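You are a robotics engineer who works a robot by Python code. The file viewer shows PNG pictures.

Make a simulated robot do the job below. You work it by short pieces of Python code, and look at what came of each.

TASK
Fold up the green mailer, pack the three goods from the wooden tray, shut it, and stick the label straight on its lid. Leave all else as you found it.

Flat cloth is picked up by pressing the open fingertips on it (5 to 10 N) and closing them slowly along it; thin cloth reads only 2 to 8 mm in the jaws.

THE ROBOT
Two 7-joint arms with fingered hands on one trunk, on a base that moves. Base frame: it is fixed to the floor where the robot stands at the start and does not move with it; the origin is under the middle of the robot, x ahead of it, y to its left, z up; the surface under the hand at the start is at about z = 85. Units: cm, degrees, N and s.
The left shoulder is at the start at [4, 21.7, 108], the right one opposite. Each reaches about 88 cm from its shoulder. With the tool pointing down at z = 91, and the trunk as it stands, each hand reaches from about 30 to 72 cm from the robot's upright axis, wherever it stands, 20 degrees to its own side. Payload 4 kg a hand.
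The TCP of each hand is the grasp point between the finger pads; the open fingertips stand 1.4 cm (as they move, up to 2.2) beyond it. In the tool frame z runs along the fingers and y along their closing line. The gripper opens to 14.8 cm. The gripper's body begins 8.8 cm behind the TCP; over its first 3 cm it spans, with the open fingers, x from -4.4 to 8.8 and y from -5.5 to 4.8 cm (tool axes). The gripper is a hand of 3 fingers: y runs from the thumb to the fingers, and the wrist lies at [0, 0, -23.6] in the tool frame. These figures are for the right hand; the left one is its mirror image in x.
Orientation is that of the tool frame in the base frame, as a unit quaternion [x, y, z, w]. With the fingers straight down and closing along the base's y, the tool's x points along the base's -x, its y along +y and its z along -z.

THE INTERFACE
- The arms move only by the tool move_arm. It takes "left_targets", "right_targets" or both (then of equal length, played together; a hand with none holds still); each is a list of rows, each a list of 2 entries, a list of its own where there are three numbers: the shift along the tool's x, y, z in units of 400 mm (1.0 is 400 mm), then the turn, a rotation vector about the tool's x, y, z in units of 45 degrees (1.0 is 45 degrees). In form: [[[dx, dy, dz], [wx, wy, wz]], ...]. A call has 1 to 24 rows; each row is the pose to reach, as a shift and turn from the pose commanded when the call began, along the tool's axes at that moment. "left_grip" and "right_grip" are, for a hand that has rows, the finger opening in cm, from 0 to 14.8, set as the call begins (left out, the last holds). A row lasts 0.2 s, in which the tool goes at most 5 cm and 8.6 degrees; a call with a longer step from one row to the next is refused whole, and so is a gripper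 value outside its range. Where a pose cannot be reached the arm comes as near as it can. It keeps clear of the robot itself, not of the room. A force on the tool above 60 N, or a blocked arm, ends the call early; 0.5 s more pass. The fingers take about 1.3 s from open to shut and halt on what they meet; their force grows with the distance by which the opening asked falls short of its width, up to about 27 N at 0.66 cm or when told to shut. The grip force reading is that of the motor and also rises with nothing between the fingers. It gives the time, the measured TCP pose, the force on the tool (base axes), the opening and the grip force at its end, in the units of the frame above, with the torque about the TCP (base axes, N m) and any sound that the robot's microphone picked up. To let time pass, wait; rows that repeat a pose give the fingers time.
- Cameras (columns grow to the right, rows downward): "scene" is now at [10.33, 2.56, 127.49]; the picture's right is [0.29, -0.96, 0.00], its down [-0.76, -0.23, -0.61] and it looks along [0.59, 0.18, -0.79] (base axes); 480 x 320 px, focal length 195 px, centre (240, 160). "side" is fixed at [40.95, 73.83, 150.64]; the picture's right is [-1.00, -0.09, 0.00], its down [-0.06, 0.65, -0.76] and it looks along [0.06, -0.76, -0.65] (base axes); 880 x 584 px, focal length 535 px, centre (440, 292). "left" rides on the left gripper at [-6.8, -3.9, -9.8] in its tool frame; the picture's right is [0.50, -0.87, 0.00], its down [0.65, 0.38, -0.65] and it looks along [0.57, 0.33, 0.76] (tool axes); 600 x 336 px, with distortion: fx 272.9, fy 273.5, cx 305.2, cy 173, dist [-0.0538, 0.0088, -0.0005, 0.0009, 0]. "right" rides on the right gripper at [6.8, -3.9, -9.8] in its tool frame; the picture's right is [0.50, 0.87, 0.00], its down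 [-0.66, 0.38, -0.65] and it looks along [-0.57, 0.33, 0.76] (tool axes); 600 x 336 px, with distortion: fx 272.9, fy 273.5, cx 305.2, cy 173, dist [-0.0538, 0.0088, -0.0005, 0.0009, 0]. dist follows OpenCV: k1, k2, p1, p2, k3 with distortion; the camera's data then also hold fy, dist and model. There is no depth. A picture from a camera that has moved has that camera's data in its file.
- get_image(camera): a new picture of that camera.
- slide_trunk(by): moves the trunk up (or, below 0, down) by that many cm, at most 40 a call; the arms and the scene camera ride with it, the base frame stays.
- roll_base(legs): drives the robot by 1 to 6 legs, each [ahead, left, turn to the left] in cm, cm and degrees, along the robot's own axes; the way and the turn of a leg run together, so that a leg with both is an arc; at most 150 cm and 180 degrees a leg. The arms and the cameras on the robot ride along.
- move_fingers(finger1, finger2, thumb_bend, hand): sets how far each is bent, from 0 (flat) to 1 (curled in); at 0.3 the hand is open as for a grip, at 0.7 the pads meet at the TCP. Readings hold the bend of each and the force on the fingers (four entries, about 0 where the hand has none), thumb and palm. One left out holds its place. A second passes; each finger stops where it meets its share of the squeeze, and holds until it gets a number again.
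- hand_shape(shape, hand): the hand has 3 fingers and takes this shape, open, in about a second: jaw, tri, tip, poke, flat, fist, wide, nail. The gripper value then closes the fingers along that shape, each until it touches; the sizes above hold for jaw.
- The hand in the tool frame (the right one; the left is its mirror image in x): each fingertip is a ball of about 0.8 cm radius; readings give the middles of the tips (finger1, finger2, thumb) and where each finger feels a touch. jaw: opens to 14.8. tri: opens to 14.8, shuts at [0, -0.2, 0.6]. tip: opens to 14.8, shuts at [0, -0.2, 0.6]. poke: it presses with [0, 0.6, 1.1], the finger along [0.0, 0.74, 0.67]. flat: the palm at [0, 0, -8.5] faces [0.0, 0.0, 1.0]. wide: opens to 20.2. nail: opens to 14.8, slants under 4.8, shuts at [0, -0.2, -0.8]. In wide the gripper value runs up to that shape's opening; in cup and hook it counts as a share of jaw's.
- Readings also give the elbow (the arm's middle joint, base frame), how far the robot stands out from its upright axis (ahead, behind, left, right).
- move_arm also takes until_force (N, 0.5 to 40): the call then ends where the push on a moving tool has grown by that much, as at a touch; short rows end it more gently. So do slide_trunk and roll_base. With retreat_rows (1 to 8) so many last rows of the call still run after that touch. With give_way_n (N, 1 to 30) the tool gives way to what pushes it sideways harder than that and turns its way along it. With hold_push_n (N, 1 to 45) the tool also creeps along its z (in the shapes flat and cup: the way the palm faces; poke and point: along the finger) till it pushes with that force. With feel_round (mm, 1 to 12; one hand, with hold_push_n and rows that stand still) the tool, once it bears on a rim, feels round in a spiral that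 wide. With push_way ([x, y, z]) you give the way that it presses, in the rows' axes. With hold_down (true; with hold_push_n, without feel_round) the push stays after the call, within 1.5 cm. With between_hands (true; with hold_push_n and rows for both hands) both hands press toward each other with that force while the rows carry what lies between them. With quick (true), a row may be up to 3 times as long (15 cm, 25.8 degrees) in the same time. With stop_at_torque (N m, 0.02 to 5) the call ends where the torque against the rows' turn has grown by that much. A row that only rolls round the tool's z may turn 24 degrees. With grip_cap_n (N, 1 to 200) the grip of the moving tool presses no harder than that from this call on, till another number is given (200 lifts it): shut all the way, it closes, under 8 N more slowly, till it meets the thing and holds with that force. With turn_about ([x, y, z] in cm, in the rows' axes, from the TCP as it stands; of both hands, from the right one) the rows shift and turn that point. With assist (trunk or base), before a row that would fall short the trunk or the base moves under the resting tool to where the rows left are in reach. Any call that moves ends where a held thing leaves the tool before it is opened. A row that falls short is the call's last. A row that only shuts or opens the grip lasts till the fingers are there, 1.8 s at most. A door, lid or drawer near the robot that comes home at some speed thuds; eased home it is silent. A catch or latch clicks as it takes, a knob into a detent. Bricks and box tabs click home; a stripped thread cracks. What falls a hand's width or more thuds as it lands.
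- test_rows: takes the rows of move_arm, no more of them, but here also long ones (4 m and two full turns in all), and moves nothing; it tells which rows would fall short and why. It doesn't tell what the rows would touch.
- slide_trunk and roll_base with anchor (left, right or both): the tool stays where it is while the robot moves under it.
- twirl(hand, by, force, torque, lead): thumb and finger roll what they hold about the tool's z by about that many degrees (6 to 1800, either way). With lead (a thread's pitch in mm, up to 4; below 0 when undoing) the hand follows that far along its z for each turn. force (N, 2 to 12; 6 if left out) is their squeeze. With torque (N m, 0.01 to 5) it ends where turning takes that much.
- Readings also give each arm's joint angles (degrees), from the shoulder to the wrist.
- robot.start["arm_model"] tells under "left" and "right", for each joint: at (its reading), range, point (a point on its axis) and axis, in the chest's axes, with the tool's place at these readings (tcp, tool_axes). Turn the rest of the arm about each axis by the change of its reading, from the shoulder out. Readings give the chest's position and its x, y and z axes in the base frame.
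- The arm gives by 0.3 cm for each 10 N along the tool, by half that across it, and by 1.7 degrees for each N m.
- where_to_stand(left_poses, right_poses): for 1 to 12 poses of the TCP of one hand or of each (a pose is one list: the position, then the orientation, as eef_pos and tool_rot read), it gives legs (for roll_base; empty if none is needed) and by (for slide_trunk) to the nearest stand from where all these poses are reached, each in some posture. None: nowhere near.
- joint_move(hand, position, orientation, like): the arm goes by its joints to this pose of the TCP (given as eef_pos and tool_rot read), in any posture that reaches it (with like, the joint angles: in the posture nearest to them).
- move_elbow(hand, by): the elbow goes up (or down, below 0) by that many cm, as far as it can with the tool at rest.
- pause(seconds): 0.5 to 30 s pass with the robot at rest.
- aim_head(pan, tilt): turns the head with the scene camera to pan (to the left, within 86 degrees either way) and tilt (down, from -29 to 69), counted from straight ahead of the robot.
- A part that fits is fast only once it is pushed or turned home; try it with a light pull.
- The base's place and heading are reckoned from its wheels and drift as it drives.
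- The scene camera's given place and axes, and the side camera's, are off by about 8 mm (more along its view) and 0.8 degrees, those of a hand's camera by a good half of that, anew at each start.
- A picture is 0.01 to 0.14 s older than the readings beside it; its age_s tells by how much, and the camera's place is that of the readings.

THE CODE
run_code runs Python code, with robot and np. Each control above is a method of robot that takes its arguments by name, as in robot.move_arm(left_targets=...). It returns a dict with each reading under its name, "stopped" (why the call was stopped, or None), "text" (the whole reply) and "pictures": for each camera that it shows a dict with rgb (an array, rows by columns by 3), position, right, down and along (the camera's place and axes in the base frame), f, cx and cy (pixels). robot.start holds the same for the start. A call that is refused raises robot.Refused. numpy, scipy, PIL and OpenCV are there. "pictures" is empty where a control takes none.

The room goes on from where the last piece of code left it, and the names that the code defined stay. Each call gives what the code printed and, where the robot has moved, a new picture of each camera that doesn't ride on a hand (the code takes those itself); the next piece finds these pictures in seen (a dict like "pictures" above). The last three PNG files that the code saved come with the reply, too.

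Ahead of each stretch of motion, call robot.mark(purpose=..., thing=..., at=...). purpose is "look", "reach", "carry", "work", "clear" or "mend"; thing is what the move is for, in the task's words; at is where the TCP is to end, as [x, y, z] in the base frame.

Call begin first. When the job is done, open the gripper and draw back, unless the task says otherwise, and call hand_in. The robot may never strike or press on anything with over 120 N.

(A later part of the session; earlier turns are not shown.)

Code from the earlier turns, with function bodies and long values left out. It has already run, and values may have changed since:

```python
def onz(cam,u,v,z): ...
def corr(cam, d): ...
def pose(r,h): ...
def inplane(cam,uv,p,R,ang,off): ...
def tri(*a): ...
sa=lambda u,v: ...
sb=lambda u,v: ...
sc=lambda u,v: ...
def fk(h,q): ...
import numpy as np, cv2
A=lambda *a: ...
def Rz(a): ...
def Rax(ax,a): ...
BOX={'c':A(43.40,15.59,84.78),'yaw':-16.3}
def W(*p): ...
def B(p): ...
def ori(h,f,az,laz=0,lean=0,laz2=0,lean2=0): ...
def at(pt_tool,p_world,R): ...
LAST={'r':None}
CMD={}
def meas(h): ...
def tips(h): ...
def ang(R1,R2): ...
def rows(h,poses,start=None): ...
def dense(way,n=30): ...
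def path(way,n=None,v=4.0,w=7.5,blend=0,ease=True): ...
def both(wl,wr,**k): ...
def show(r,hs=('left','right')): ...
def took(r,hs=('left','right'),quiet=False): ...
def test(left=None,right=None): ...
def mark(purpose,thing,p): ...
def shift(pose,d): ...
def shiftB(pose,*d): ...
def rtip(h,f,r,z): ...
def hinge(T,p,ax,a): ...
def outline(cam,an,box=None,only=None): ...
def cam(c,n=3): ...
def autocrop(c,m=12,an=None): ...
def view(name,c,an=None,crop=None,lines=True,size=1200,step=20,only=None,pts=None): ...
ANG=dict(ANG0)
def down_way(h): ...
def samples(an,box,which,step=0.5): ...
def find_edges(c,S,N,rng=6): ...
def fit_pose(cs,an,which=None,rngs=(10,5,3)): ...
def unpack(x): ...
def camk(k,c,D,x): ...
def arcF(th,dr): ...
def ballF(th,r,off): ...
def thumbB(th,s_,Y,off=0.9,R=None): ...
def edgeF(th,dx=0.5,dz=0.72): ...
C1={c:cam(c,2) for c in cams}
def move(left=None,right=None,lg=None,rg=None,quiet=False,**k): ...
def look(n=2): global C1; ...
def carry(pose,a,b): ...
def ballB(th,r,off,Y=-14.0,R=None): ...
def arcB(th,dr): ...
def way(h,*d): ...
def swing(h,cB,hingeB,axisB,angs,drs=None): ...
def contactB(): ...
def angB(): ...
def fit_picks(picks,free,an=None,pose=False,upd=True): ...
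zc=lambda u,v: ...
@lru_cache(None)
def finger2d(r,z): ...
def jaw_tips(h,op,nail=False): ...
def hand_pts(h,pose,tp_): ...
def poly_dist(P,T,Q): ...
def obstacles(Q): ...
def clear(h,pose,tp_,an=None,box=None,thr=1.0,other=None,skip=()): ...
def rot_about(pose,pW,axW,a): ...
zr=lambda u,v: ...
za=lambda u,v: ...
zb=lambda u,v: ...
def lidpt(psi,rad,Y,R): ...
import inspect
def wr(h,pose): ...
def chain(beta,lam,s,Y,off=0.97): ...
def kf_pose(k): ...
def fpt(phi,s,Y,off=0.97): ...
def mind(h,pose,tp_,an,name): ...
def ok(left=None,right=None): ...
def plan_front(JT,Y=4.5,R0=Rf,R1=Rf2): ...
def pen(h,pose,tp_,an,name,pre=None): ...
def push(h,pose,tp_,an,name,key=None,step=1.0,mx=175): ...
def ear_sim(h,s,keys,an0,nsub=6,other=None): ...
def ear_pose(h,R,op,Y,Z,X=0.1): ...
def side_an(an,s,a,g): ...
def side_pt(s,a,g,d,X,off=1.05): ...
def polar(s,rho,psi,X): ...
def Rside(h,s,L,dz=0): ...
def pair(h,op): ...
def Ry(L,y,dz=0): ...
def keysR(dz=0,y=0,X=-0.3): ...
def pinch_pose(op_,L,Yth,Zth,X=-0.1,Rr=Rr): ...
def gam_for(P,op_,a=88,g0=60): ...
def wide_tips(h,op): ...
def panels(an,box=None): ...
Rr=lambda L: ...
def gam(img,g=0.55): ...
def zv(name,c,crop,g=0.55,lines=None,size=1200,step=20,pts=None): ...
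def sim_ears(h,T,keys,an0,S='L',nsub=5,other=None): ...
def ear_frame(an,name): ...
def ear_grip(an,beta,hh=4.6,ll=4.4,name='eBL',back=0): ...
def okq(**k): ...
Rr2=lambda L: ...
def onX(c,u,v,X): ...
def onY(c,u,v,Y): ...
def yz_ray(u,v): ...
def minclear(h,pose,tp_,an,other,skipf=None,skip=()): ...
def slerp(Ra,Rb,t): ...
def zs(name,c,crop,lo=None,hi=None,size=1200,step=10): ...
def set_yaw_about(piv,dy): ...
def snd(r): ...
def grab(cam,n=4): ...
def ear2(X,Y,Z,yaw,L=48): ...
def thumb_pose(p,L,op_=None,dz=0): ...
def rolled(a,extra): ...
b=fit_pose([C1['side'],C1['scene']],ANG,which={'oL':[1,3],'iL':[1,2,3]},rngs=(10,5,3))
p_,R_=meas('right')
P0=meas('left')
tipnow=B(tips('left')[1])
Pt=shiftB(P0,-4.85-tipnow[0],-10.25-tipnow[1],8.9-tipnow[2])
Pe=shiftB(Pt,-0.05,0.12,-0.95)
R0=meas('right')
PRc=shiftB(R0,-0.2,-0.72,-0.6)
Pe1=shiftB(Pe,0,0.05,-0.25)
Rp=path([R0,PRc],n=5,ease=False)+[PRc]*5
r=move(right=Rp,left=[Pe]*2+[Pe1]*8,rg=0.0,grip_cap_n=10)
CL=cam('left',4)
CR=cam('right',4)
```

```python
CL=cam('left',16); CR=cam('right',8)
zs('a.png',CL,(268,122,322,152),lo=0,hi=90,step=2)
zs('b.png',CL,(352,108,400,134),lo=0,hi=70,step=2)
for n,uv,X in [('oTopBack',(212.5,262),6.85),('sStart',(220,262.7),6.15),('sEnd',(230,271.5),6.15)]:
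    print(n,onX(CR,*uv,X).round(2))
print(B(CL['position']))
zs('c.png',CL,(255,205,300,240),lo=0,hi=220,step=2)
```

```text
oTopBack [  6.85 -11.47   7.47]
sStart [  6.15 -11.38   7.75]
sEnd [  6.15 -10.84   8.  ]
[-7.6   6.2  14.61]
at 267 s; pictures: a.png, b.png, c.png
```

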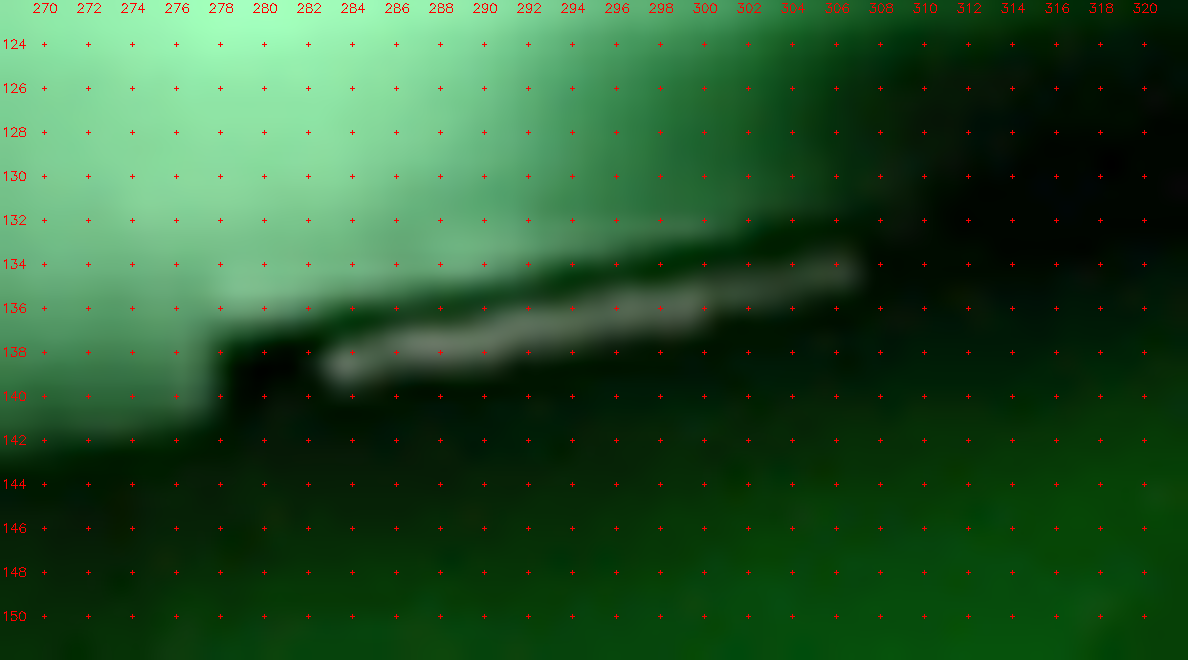

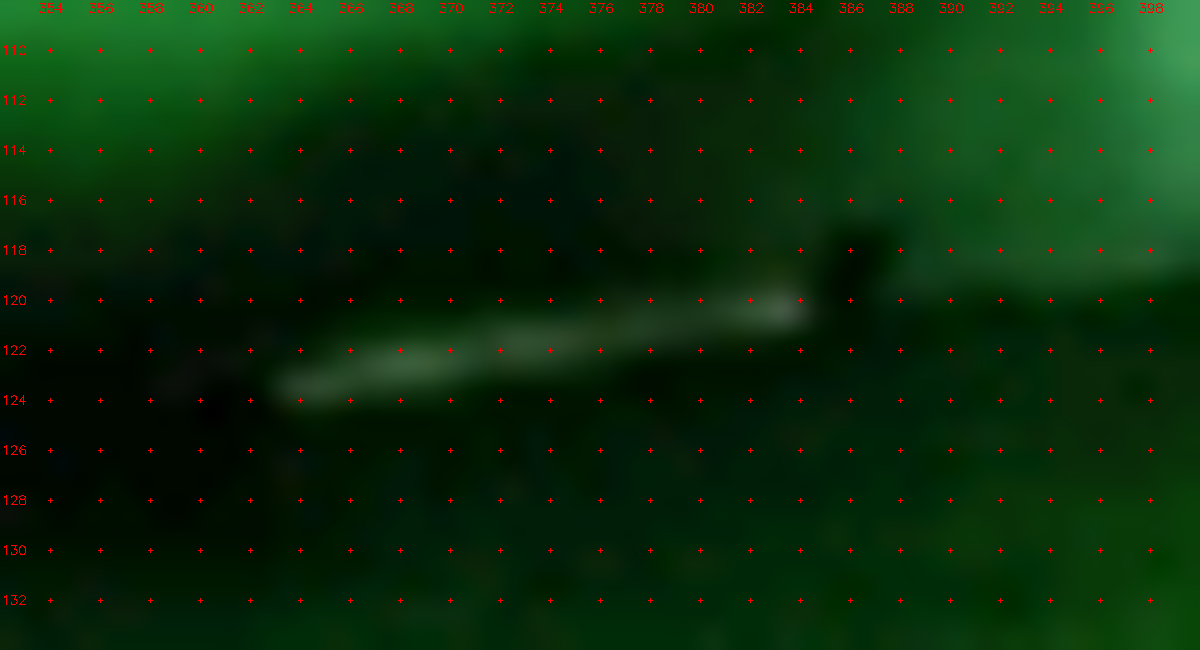

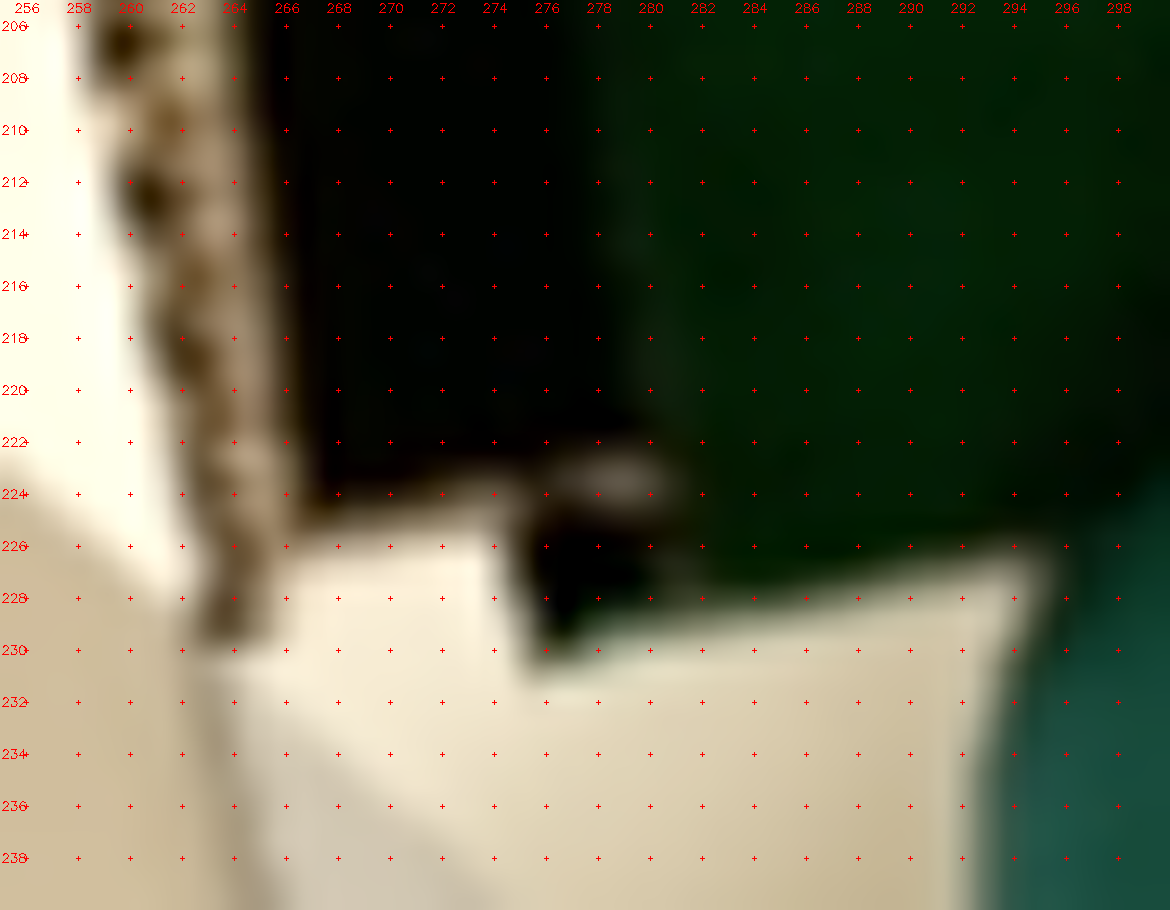

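```python
Pe2=shiftB(CMD['left'],-0.05,0.08,-0.95)
PRc2=shiftB(CMD['right'],0.25,0.2,0.0)
r=move(left=path([CMD['left'],Pe2],n=4,ease=False)+[Pe2]*2,right=[PRc2]*6,grip_cap_n=6); snd(r)
if not r['stopped']: CMD['left']=Pe2; CMD['right']=PRc2
CL=cam('left',10); CR=cam('right',6)
zs('a.png',CL,(262,118,402,158),lo=0,hi=90,step=5); zs('b.png',CR,(195,255,255,300),lo=0,hi=200,step=5); zv('c.png',CR,(180,0,600,336),g=0.6)
```

```text
t 268.4 stopped: None
  left tcpB [-4.95 -4.35  7.04] F_B [-0.26 -1.27 19.6 ] open 10.16 gf 0.1 ff [0.0, 20.5, 0.0, 0.1, 0.0, 0.1] q [92.1, 20.4, -77.3, 115.9, -129.2, 99.8, 84.7]
     tipsB [[-9.44, -2.09, 4.21], [-4.9, -10.27, 8.27], [0.06, -1.51, 7.14]]
  right tcpB [ 1.6  -9.69  4.37] F_B [-0.13 -1.45  4.3 ] open 1.5 gf 6.2 ff [0.1, 6.3, 0.1, 0.1, 6.0, 0.0] q [93.8, 28.6, -82.3, 100.0, -126.7, 116.8, 124.3]
     tipsB [[0.45, -9.22, 4.05], [1.75, -9.34, 4.09], [1.99, -11.47, 3.71]]
  + left_mean force : [-0.17, -0.62, 19.31]
  + left_touch : [None, [5.21, 3.13, 1.04], None]
  + right_mean force : [-0.79, -0.62, 4.34]
  + right_touch : [None, [0.07, -0.08, 0.26], [-0.14, -1.23, 0.66]]
  + left joints allow a turn about the tool's z of : [270.0, -110.0]
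  + right joints allow a turn about the tool's z of : [70.0, -300.0]
   left err [-0.08 -0.16  1.08] 2.7 elbow [29.54, 41.2, 107.81]
   right err [-0.07  0.28  0.22] 0.3 elbow [27.76, -27.45, 108.61]
['t: 268.4']
at 268 s; pictures: scene, side, a.png, b.png, c.png
```

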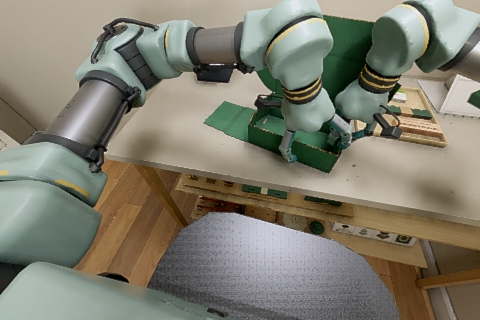

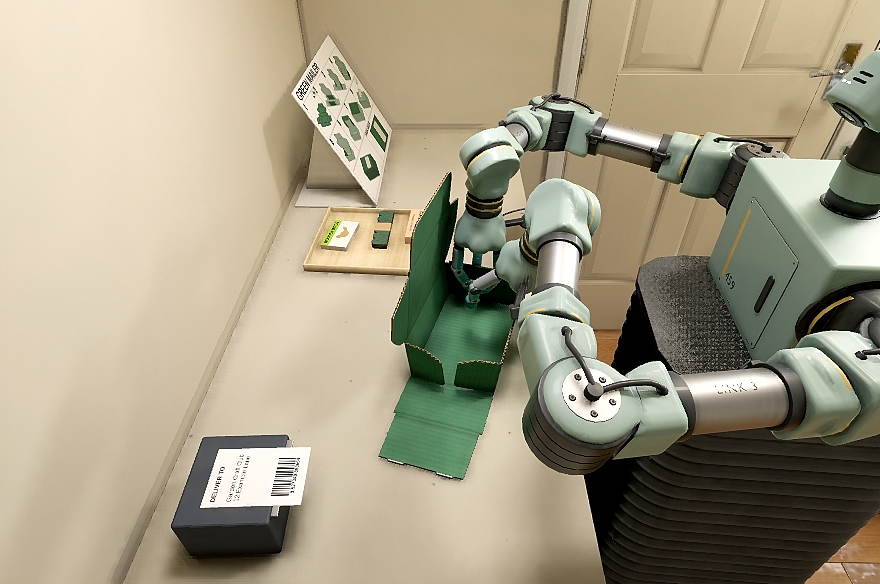

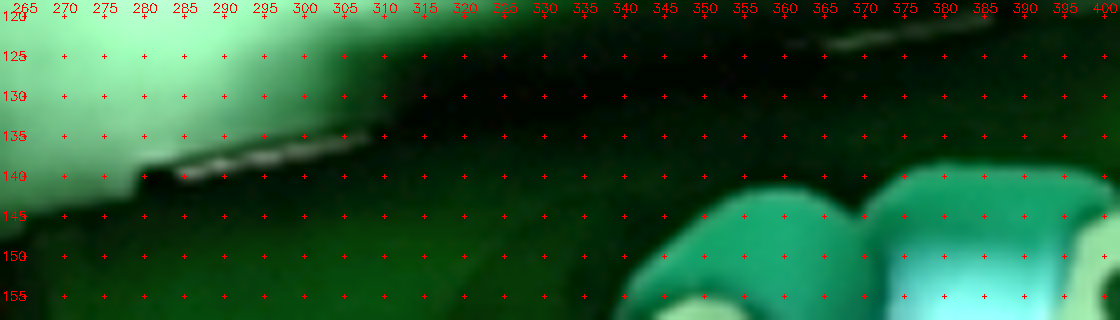

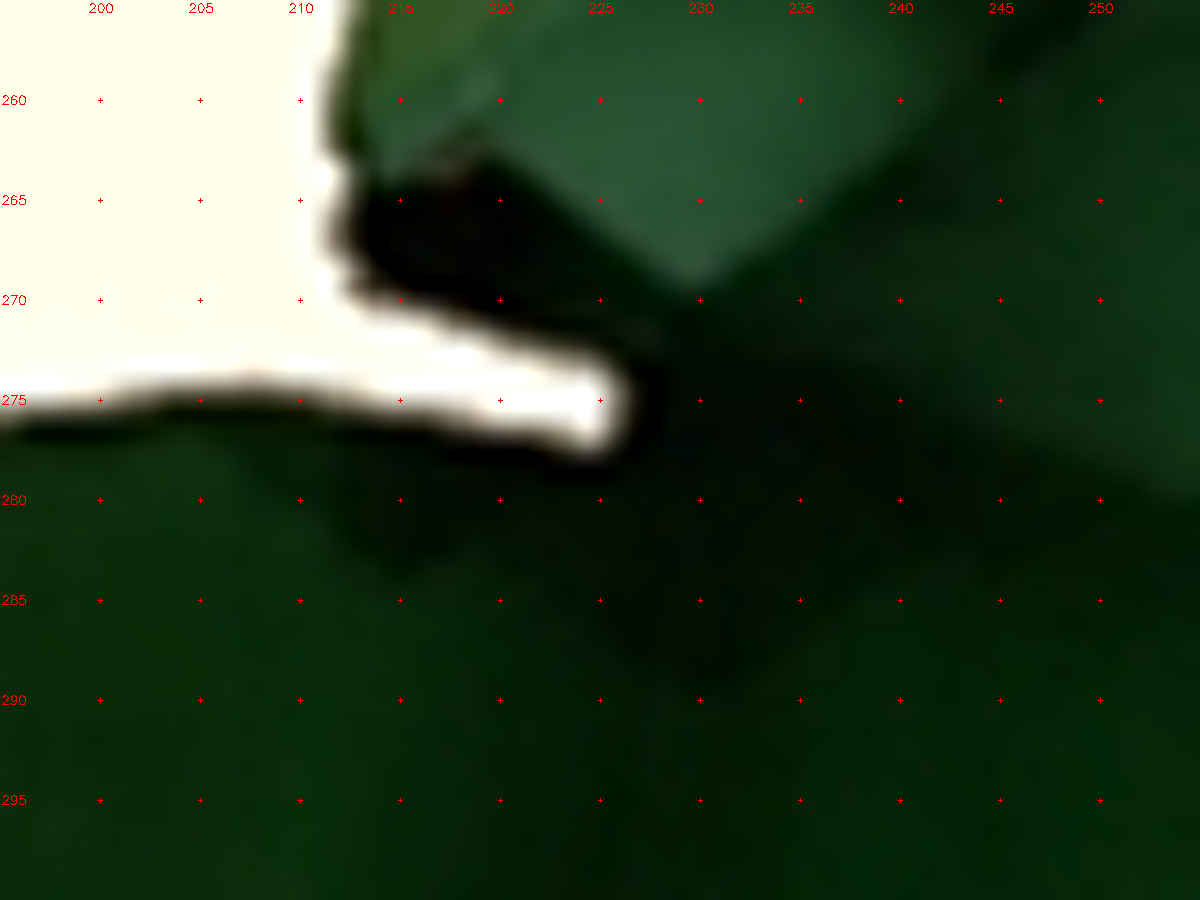

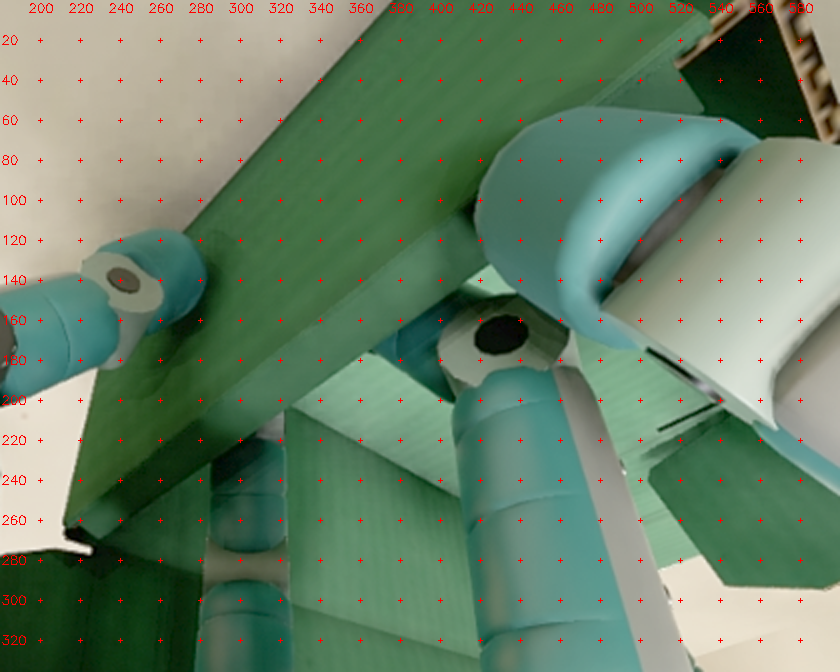

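```python
look(2)
b=fit_pose([C1['side'],C1['scene']],ANG,which={'oL':[1,3],'iL':[1,2,3]},rngs=(10,5,3)); BOX.update(b)
ANG.update(sR=74,iR=106)
othL=hand_pts('left',meas('left'),LAST['r']['left_fingertips'])
def fork(op_,X,Y,Z,L,yaw=0):
    T=wide_tips('right',op_); return at((T[0]+T[2])/2,W(X,Y,Z),ori('right',1,90+yaw,-90+yaw,L))
for L in (60,70,78):
  for op_ in (18.0,19.4):
    for Y in (-10.3,-9.7):
        P=fork(op_,0.1,Y,5.2,L); T=wide_tips('right',op_)
        print(L,op_,Y,[B(P[0]+P[1]@t).round(1).tolist() for t in T],round(wr('right',P),1),ok(right=[P]),'|',clear('right',P,T,ANG,thr=0.9,other=othL,skip=('iR','sR')))
```

```text
fit [ 41.24   8.61 -12.47] n [62, 69] rms 0.64
60 18.0 -10.3 [[-8.4, -10.3, 5.2], [0.1, -2.9, 17.9], [8.6, -10.3, 5.2]] 41.6 OK | f0_dist/F -0.1 f2_dist/Bk -0.1 f0_dist/eFR -0.0 f2_dist/eBR 0.0 f0_tip/F 0.2 f2_mid/dR 0.2 f0_tip/eFR 0.2 f2_tip/Bk 0.2 f2_tip/eBR 0.3 f0_dist/oR 0.3 f2_dist/oR 0.5 f0_tip/oR 0.6 f2_prox/dR 0.6 f0_mid/oR 0.7 f2_mid/Bk 0.7 f0_mid/F 0.7 f2_mid/oR 0.7 f2_dist/dR 0.8 f2_tip/oR 0.8 f0_mid/eFR 0.8 f2_mid/eBR 0.8
60 18.0 -9.7 [[-8.4, -9.7, 5.2], [0.1, -2.3, 17.9], [8.6, -9.7, 5.2]] 41.7 OK | f0_dist/F -0.4 f2_dist/Bk -0.3 f0_dist/eFR -0.3 f2_dist/eBR -0.3 f2_mid/dR -0.1 f0_dist/oR 0.0 f2_mid/Bk 0.1 f0_mid/F 0.1 f0_mid/oR 0.1 f0_tip/F 0.2 f2_dist/oR 0.2 f0_mid/eFR 0.2 f2_mid/eBR 0.2 f2_mid/oR 0.2 f2_tip/Bk 0.2 f0_tip/eFR 0.5 f2_tip/eBR 0.5 f2_prox/dR 0.5 f2_dist/dR 0.6 f2_dist/lid 0.7 f0_tip/oR 0.9
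60 19.4 -10.3 [[-9.0, -10.3, 5.2], [0.1, -2.4, 18.8], [9.2, -10.3, 5.2]] 41.7 OK | f2_mid/dR -0.1 f0_dist/F 0.4 f2_prox/dR 0.4 f2_dist/Bk 0.4 f0_dist/eFR 0.4 f2_dist/eBR 0.4 f2_mid/Bk 0.6 f0_mid/F 0.6 f0_dist/oR 0.7 f0_mid/eFR 0.8 f0_mid/oR 0.8 f2_mid/eBR 0.8 f0_tip/F 0.8 f0_tip/eFR 0.8 f2_tip/Bk 0.8 f2_tip/eBR 0.9 f2_mid/oR 0.9 f2_dist/oR 0.9
60 19.4 -9.7 [[-9.0, -9.7, 5.2], [0.1, -1.8, 18.8], [9.2, -9.7, 5.2]] 41.8 OK | f2_mid/dR -0.4 f0_dist/F 0.0 f2_dist/Bk 0.1 f2_mid/Bk 0.1 f0_mid/F 0.1 f0_dist/eFR 0.1 f2_dist/eBR 0.1 f0_mid/eFR 0.2 f2_mid/eBR 0.2 f0_mid/oR 0.3 f2_prox/dR 0.3 f2_mid/oR 0.4 f0_dist/oR 0.5 f2_dist/oR 0.7 f2_dist/dR 0.7 f0_tip/F 0.8 f2_dist/lid 0.8 f2_tip/Bk 0.8 f2_mid/lid 0.8
70 18.0 -10.3 [[-8.4, -10.3, 5.2], [0.1, -5.3, 19.0], [8.6, -10.3, 5.2]] 41.7 OK | f0_dist/F -0.0 f2_dist/Bk 0.0 f0_dist/eFR 0.0 f2_dist/eBR 0.1 f0_tip/F 0.2 f0_tip/eFR 0.2 f2_tip/Bk 0.2 f2_tip/eBR 0.3 f0_dist/oR 0.3 f2_dist/oR 0.5 f0_tip/oR 0.6 f2_tip/oR 0.8 f2_mid/dR 0.9
70 18.0 -9.7 [[-8.4, -9.7, 5.2], [0.1, -4.7, 19.0], [8.6, -9.7, 5.2]] 41.7 OK | f0_dist/F -0.3 f2_dist/Bk -0.2 f0_dist/eFR -0.2 f2_dist/eBR -0.2 f0_dist/oR 0.1 f0_tip/F 0.2 f2_tip/Bk 0.2 f2_dist/oR 0.3 f0_mid/F 0.4 f2_mid/Bk 0.4 f0_mid/oR 0.4 f0_tip/eFR 0.5 f2_mid/oR 0.5 f2_tip/eBR 0.5 f0_mid/eFR 0.5 f2_mid/eBR 0.5 f2_mid/dR 0.6 f0_tip/oR 0.9
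70 19.4 -10.3 [[-9.0, -10.3, 5.2], [0.1, -4.9, 20.0], [9.2, -10.3, 5.2]] 41.7 OK | f0_dist/F 0.4 f2_dist/Bk 0.5 f0_dist/eFR 0.5 f2_dist/eBR 0.5 f2_mid/dR 0.7 f0_dist/oR 0.8 f0_tip/F 0.8 f0_tip/eFR 0.8 f2_tip/Bk 0.8 f2_tip/eBR 0.9
70 19.4 -9.7 [[-9.0, -9.7, 5.2], [0.1, -4.3, 20.0], [9.2, -9.7, 5.2]] 41.7 OK | f0_dist/F 0.2 f2_dist/Bk 0.2 f0_dist/eFR 0.2 f2_dist/eBR 0.3 f2_mid/dR 0.3 f0_mid/F 0.3 f2_mid/Bk 0.4 f0_mid/eFR 0.5 f2_mid/eBR 0.5 f0_mid/oR 0.5 f0_dist/oR 0.5 f2_mid/oR 0.6 f2_prox/dR 0.7 f2_dist/oR 0.7 f0_tip/F 0.8 f2_tip/Bk 0.8
78 18.0 -10.3 [[-8.4, -10.3, 5.2], [0.1, -7.2, 19.6], [8.6, -10.3, 5.2]] 42.1 OK | f0_dist/F 0.0 f0_dist/eFR 0.0 f2_dist/Bk 0.1 f2_dist/eBR 0.1 f0_tip/F 0.2 f0_tip/eFR 0.2 f2_tip/Bk 0.2 f2_tip/eBR 0.3 f0_dist/oR 0.3 f2_dist/oR 0.5 f0_tip/oR 0.6 f2_tip/oR 0.8
78 18.0 -9.7 [[-8.4, -9.7, 5.2], [0.1, -6.6, 19.6], [8.6, -9.7, 5.2]] 42.1 OK | f0_dist/F -0.2 f2_dist/Bk -0.2 f0_dist/eFR -0.2 f2_dist/eBR -0.1 f0_dist/oR 0.1 f0_tip/F 0.2 f2_tip/Bk 0.2 f2_dist/oR 0.3 f0_tip/eFR 0.5 f2_tip/eBR 0.5 f0_mid/oR 0.6 f0_mid/F 0.6 f2_mid/Bk 0.6 f2_mid/oR 0.6 f0_mid/eFR 0.7 f2_mid/eBR 0.7 f0_tip/oR 0.9
78 19.4 -10.3 [[-9.0, -10.3, 5.2], [0.1, -7.0, 20.6], [9.2, -10.3, 5.2]] 42.0 OK | f0_dist/F 0.5 f2_dist/Bk 0.5 f0_dist/eFR 0.5 f2_dist/eBR 0.6 f0_tip/F 0.8 f0_tip/eFR 0.8 f0_dist/oR 0.8 f2_tip/Bk 0.8 f2_tip/eBR 0.9
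78 19.4 -9.7 [[-9.0, -9.7, 5.2], [0.1, -6.4, 20.6], [9.2, -9.7, 5.2]] 42.0 OK | f0_dist/F 0.2 f2_dist/Bk 0.3 f0_dist/eFR 0.3 f2_dist/eBR 0.3 f0_mid/F 0.5 f2_mid/Bk 0.5 f0_dist/oR 0.6 f0_mid/eFR 0.7 f0_mid/oR 0.7 f2_mid/eBR 0.7 f2_dist/oR 0.8 f2_mid/oR 0.8 f0_tip/F 0.8 f2_tip/Bk 0.8 f2_mid/dR 0.9
at 268 s; pictures: scene, side
```

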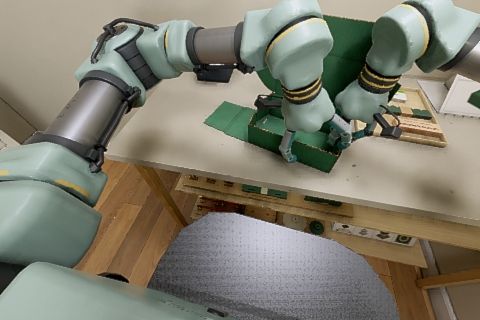

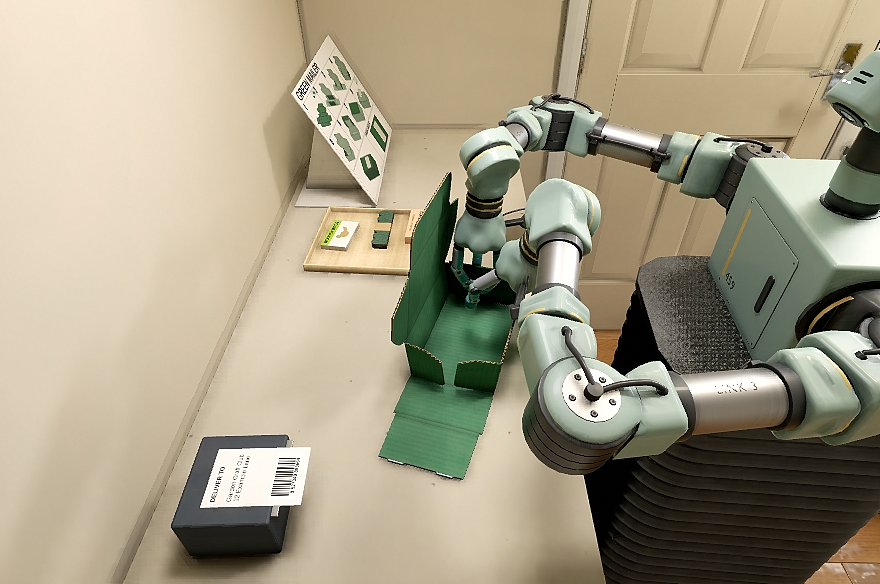

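```python
look('s141')
print(BOX, ANG)
print(CMD)
import inspect
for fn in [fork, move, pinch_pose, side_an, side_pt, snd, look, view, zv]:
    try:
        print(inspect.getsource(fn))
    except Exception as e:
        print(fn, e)
```

```text
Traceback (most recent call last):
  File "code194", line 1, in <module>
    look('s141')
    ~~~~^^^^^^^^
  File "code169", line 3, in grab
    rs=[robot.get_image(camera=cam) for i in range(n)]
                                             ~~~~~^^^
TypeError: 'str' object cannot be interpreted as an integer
at 268 s; pictures: none, as the robot has not moved
```

```python
look(3)
print(BOX, ANG)
print(CMD)
import os
print(os.listdir('/workdir/runs/start0')[:80])
import glob
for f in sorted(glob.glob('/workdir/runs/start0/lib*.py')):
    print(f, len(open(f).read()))
```

```text
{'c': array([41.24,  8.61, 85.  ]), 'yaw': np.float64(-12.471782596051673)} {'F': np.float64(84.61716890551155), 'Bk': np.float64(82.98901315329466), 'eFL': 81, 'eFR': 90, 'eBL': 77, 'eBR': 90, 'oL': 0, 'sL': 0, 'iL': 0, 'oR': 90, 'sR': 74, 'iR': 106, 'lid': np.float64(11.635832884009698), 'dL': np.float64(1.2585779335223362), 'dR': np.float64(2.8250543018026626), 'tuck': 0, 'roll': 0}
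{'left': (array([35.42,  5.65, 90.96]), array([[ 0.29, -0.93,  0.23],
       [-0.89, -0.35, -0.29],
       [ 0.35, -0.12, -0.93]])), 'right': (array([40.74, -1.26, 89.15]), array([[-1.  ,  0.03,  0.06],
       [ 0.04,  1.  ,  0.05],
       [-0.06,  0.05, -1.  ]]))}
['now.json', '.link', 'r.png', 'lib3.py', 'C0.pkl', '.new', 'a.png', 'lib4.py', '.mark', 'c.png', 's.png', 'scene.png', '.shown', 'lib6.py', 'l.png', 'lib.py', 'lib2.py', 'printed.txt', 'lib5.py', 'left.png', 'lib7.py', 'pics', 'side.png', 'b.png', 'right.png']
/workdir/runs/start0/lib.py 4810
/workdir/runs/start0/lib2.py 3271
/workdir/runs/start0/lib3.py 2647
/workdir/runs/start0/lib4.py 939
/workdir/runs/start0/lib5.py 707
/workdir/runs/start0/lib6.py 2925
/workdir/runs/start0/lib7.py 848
at 268 s; pictures: none, as the robot has not moved
```

```python
print(C1.keys())
from PIL import Image
Image.fromarray(C1['side']['rgb'].astype(np.uint8)).save('a.png')
Image.fromarray(C1['scene']['rgb'].astype(np.uint8)).resize((960,640),Image.LANCZOS).save('b.png')
import types
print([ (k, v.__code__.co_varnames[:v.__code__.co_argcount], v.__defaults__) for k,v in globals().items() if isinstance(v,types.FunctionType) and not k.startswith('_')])
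```

```text
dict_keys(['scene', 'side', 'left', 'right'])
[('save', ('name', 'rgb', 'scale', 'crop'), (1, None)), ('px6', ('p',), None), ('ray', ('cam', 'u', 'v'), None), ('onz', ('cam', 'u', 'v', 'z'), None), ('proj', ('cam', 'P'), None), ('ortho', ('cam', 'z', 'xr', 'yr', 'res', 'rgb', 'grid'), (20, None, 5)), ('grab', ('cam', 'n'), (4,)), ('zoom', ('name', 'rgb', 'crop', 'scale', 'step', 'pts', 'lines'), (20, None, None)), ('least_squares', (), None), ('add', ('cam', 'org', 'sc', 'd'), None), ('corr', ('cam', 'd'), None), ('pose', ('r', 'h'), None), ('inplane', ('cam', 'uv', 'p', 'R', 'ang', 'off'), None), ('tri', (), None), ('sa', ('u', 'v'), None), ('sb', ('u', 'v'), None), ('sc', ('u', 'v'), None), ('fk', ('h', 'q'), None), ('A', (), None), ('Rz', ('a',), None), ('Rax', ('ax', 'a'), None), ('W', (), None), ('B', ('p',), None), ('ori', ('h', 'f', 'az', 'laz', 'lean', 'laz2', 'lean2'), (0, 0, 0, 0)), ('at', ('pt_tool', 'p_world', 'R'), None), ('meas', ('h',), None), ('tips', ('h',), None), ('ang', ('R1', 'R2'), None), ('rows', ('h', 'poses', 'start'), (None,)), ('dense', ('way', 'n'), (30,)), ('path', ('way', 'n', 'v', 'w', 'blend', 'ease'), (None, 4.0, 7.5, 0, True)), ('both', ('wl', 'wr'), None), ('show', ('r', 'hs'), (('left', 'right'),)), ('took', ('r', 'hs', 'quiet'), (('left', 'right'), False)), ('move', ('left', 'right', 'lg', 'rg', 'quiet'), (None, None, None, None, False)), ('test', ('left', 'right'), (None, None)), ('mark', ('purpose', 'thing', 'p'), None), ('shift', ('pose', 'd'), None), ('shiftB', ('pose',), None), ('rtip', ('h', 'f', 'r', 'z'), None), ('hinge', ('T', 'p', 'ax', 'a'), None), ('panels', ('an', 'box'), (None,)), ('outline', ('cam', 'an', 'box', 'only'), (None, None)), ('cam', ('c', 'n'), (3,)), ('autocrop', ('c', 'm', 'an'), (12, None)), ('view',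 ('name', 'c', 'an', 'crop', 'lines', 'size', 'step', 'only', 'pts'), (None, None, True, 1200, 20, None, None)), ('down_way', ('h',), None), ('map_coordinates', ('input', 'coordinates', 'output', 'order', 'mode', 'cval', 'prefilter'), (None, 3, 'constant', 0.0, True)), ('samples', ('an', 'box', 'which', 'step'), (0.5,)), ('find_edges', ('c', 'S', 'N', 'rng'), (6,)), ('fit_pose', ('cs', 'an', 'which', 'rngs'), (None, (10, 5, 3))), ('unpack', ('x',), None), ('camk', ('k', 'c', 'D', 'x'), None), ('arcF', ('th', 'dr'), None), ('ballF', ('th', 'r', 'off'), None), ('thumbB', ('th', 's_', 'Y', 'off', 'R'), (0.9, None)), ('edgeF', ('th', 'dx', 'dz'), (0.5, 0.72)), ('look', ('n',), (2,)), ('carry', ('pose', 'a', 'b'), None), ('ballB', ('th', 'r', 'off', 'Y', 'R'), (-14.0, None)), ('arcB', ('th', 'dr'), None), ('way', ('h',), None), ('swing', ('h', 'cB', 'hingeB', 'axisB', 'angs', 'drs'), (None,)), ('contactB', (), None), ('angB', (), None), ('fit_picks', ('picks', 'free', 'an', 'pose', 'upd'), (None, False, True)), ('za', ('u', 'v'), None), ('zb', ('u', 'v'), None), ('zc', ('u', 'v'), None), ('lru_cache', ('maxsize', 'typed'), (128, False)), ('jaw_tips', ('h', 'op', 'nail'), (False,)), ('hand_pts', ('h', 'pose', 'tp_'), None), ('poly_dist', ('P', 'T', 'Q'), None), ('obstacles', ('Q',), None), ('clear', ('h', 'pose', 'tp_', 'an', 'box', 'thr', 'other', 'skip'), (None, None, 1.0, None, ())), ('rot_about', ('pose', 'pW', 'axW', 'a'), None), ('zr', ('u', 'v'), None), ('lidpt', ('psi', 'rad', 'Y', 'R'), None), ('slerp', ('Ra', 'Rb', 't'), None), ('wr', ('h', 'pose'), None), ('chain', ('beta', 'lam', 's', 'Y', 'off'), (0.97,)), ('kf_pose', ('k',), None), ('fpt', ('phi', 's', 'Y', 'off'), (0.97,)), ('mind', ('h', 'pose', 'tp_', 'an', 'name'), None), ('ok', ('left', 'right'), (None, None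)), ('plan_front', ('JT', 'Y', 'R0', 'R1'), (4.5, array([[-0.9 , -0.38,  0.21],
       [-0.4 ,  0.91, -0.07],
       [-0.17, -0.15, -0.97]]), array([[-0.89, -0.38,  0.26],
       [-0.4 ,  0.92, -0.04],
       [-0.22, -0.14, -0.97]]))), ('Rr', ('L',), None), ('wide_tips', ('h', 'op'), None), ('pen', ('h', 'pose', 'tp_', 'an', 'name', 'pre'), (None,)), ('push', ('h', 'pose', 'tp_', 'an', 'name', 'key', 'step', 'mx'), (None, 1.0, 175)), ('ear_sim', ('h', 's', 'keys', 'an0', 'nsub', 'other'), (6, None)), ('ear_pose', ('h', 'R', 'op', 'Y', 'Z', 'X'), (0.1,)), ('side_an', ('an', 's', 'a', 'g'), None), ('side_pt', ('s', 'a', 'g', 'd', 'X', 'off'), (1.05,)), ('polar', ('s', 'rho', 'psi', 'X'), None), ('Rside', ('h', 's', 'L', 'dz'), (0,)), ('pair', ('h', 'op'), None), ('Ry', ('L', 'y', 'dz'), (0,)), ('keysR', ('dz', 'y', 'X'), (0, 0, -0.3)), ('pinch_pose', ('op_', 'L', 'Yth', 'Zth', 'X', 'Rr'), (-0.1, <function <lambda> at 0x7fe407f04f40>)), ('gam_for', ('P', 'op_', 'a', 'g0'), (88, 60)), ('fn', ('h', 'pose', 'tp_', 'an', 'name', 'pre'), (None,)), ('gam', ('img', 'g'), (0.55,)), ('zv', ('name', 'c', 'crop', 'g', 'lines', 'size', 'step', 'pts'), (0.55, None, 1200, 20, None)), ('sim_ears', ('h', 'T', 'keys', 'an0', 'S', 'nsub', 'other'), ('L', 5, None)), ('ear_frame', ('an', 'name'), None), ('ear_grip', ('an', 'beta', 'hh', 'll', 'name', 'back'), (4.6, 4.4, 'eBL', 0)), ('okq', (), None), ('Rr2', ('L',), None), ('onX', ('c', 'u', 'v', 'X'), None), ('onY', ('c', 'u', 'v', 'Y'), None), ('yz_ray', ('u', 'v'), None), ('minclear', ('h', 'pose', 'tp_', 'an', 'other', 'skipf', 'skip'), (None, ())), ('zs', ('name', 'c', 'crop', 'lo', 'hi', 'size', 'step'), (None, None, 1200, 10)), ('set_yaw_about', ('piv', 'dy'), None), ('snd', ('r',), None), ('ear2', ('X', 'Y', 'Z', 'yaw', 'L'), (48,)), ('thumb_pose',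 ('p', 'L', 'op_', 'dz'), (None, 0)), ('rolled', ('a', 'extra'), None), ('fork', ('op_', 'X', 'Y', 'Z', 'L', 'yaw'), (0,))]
at 268 s; pictures: a.png, b.png
```

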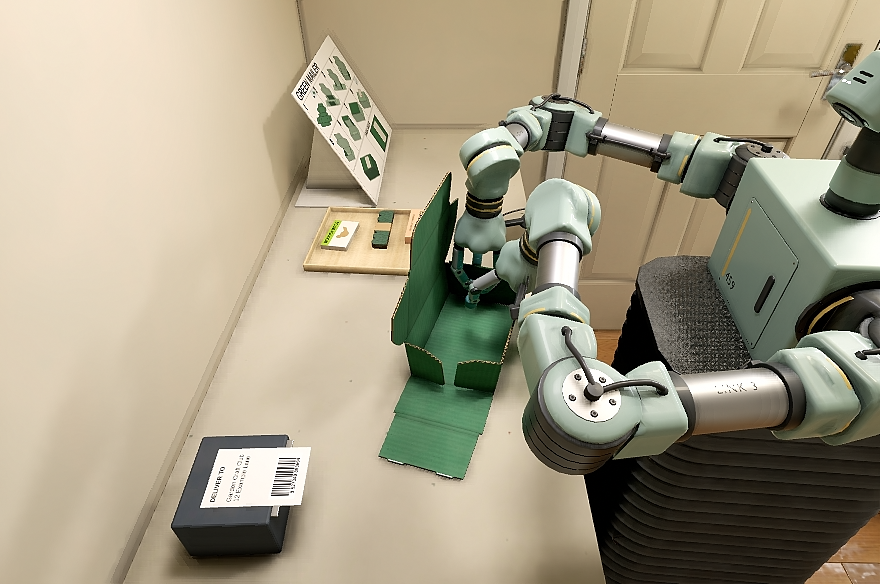

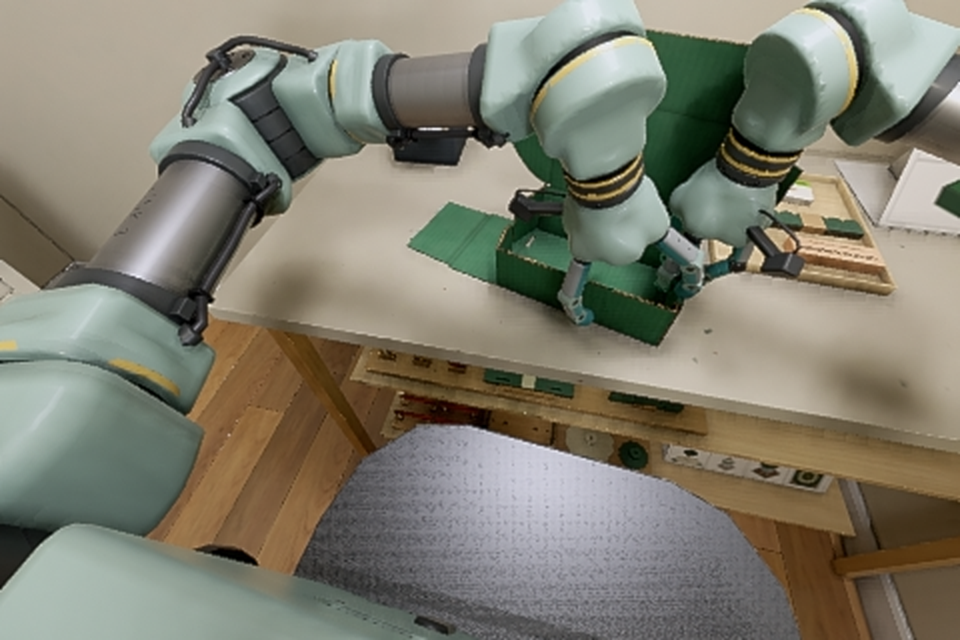

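```python
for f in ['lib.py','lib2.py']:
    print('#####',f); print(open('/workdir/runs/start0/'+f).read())
zv('a.png',C1['left'],(0,0,600,336),0.6,None)
zv('b.png',C1['right'],(0,0,600,336),0.6,None)
```

```text
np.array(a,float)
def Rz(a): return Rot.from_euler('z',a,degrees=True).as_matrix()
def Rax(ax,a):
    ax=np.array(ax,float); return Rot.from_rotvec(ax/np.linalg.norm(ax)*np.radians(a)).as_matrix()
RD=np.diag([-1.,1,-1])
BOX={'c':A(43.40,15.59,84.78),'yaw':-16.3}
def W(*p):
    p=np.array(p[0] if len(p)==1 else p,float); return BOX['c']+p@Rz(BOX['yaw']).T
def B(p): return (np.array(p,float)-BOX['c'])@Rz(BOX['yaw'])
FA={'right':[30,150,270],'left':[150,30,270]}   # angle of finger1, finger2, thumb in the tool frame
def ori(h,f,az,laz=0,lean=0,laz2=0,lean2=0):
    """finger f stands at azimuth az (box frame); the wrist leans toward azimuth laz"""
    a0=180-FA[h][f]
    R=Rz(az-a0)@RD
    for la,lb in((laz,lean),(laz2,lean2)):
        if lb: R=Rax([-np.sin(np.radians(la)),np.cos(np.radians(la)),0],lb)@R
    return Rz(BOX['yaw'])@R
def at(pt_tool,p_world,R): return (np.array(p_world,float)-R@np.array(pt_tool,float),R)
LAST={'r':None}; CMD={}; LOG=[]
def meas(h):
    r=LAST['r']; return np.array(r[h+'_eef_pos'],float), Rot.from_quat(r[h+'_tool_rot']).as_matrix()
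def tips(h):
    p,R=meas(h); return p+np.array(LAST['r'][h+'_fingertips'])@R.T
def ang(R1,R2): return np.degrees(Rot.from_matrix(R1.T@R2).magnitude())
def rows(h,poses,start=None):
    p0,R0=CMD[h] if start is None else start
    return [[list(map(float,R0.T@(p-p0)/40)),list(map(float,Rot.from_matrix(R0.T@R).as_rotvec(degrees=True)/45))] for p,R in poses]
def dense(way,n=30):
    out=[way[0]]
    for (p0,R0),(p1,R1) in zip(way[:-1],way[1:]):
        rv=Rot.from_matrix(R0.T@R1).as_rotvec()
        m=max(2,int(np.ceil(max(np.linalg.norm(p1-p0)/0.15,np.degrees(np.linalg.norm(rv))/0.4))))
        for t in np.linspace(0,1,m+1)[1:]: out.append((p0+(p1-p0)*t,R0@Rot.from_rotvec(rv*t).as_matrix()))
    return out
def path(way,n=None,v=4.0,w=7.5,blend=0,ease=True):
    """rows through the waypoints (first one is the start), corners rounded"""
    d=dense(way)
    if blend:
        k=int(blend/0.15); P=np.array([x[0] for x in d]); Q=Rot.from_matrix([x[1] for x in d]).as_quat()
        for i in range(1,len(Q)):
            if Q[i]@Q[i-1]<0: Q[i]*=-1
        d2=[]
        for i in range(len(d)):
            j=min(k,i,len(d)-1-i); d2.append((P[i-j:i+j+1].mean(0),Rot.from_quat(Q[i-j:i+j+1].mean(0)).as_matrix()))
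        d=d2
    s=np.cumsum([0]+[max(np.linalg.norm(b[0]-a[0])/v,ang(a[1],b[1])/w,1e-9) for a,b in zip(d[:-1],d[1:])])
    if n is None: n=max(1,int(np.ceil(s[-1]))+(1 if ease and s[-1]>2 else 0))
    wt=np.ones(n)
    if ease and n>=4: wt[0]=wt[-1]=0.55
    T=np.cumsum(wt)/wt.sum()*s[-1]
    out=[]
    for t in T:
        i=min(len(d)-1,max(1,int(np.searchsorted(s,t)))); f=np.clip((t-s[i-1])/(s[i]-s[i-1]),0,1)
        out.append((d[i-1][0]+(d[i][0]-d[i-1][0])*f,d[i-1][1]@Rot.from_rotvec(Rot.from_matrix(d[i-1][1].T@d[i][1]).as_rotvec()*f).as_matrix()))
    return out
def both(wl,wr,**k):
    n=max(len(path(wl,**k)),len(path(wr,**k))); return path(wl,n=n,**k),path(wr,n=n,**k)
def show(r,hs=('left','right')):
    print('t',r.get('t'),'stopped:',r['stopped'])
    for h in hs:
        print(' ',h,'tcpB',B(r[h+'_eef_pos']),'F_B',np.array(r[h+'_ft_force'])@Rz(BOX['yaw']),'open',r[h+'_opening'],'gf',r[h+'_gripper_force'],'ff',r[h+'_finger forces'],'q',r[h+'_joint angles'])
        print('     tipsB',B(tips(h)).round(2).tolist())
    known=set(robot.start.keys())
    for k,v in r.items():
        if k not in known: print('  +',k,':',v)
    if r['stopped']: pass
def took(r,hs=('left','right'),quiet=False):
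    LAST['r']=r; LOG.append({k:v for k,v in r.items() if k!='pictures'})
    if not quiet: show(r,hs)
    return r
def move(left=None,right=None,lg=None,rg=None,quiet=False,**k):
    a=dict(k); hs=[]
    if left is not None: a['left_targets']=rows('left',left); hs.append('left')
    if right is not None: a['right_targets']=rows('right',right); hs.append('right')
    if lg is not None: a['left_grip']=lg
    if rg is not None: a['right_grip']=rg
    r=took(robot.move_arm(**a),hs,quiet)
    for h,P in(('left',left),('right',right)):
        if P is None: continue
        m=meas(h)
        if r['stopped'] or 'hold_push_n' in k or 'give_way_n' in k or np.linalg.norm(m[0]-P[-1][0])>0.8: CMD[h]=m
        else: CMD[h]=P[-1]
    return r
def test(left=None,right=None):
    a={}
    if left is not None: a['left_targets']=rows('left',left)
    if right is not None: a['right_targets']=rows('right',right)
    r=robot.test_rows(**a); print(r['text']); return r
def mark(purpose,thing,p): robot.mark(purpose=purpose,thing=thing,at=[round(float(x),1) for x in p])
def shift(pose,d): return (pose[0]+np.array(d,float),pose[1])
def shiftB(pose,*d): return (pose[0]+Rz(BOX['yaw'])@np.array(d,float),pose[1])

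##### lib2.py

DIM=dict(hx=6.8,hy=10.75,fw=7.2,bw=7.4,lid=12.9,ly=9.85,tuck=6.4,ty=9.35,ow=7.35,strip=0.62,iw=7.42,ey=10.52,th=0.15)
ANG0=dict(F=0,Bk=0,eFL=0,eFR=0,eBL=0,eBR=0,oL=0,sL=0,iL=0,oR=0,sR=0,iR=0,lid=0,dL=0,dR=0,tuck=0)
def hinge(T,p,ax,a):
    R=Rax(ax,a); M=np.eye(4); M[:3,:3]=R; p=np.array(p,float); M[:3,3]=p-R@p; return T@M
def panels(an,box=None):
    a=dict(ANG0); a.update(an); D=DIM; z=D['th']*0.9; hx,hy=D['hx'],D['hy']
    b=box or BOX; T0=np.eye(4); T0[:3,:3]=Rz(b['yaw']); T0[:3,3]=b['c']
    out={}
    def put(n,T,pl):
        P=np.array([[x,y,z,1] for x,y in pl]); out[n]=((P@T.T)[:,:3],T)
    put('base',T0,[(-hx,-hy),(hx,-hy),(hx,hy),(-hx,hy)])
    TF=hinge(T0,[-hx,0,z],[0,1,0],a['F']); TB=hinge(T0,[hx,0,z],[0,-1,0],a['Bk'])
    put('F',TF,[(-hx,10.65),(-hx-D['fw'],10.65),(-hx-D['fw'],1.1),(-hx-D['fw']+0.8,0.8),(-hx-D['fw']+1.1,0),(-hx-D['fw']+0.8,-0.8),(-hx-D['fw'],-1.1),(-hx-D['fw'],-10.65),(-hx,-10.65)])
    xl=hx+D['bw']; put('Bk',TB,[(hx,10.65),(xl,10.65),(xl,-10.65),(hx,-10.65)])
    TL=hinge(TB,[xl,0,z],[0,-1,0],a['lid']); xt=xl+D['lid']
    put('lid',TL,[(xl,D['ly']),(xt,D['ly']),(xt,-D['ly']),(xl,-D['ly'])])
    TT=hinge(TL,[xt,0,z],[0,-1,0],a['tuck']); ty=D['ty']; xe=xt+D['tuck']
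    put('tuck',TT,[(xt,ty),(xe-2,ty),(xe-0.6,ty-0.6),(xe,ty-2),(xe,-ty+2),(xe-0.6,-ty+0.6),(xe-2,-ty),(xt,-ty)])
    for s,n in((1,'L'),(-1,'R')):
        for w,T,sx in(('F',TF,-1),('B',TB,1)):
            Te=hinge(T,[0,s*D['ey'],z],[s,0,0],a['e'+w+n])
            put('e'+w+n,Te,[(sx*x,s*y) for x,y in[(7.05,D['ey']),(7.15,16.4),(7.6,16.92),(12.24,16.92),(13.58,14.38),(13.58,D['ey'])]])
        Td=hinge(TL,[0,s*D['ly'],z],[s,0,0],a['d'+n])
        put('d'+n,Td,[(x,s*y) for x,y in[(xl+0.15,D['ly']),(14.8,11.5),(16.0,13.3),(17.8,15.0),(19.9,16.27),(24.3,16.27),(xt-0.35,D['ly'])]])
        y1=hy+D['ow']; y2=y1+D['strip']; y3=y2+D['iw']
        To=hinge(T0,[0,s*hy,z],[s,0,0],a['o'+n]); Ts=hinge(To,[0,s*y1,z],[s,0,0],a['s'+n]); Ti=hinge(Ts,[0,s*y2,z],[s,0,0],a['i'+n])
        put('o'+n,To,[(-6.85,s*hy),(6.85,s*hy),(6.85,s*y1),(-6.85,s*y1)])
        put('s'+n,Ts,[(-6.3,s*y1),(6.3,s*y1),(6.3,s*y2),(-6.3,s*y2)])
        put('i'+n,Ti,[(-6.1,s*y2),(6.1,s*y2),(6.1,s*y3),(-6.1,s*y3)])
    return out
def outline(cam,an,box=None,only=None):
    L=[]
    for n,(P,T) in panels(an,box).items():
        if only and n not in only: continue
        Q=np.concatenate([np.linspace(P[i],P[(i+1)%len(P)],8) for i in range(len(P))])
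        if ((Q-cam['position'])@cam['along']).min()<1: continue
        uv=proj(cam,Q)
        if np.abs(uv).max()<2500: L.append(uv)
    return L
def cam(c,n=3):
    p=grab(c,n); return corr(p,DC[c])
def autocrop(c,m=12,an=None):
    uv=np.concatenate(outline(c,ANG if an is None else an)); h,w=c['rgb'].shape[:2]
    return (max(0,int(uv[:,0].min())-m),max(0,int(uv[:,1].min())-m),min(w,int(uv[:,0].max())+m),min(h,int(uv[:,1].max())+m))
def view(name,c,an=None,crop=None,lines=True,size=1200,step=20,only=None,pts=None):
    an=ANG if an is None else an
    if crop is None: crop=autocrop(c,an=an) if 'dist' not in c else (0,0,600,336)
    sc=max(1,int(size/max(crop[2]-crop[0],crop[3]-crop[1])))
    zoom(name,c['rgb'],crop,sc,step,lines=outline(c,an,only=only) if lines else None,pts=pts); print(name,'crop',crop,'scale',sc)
at 268 s; pictures: a.png, b.png
```

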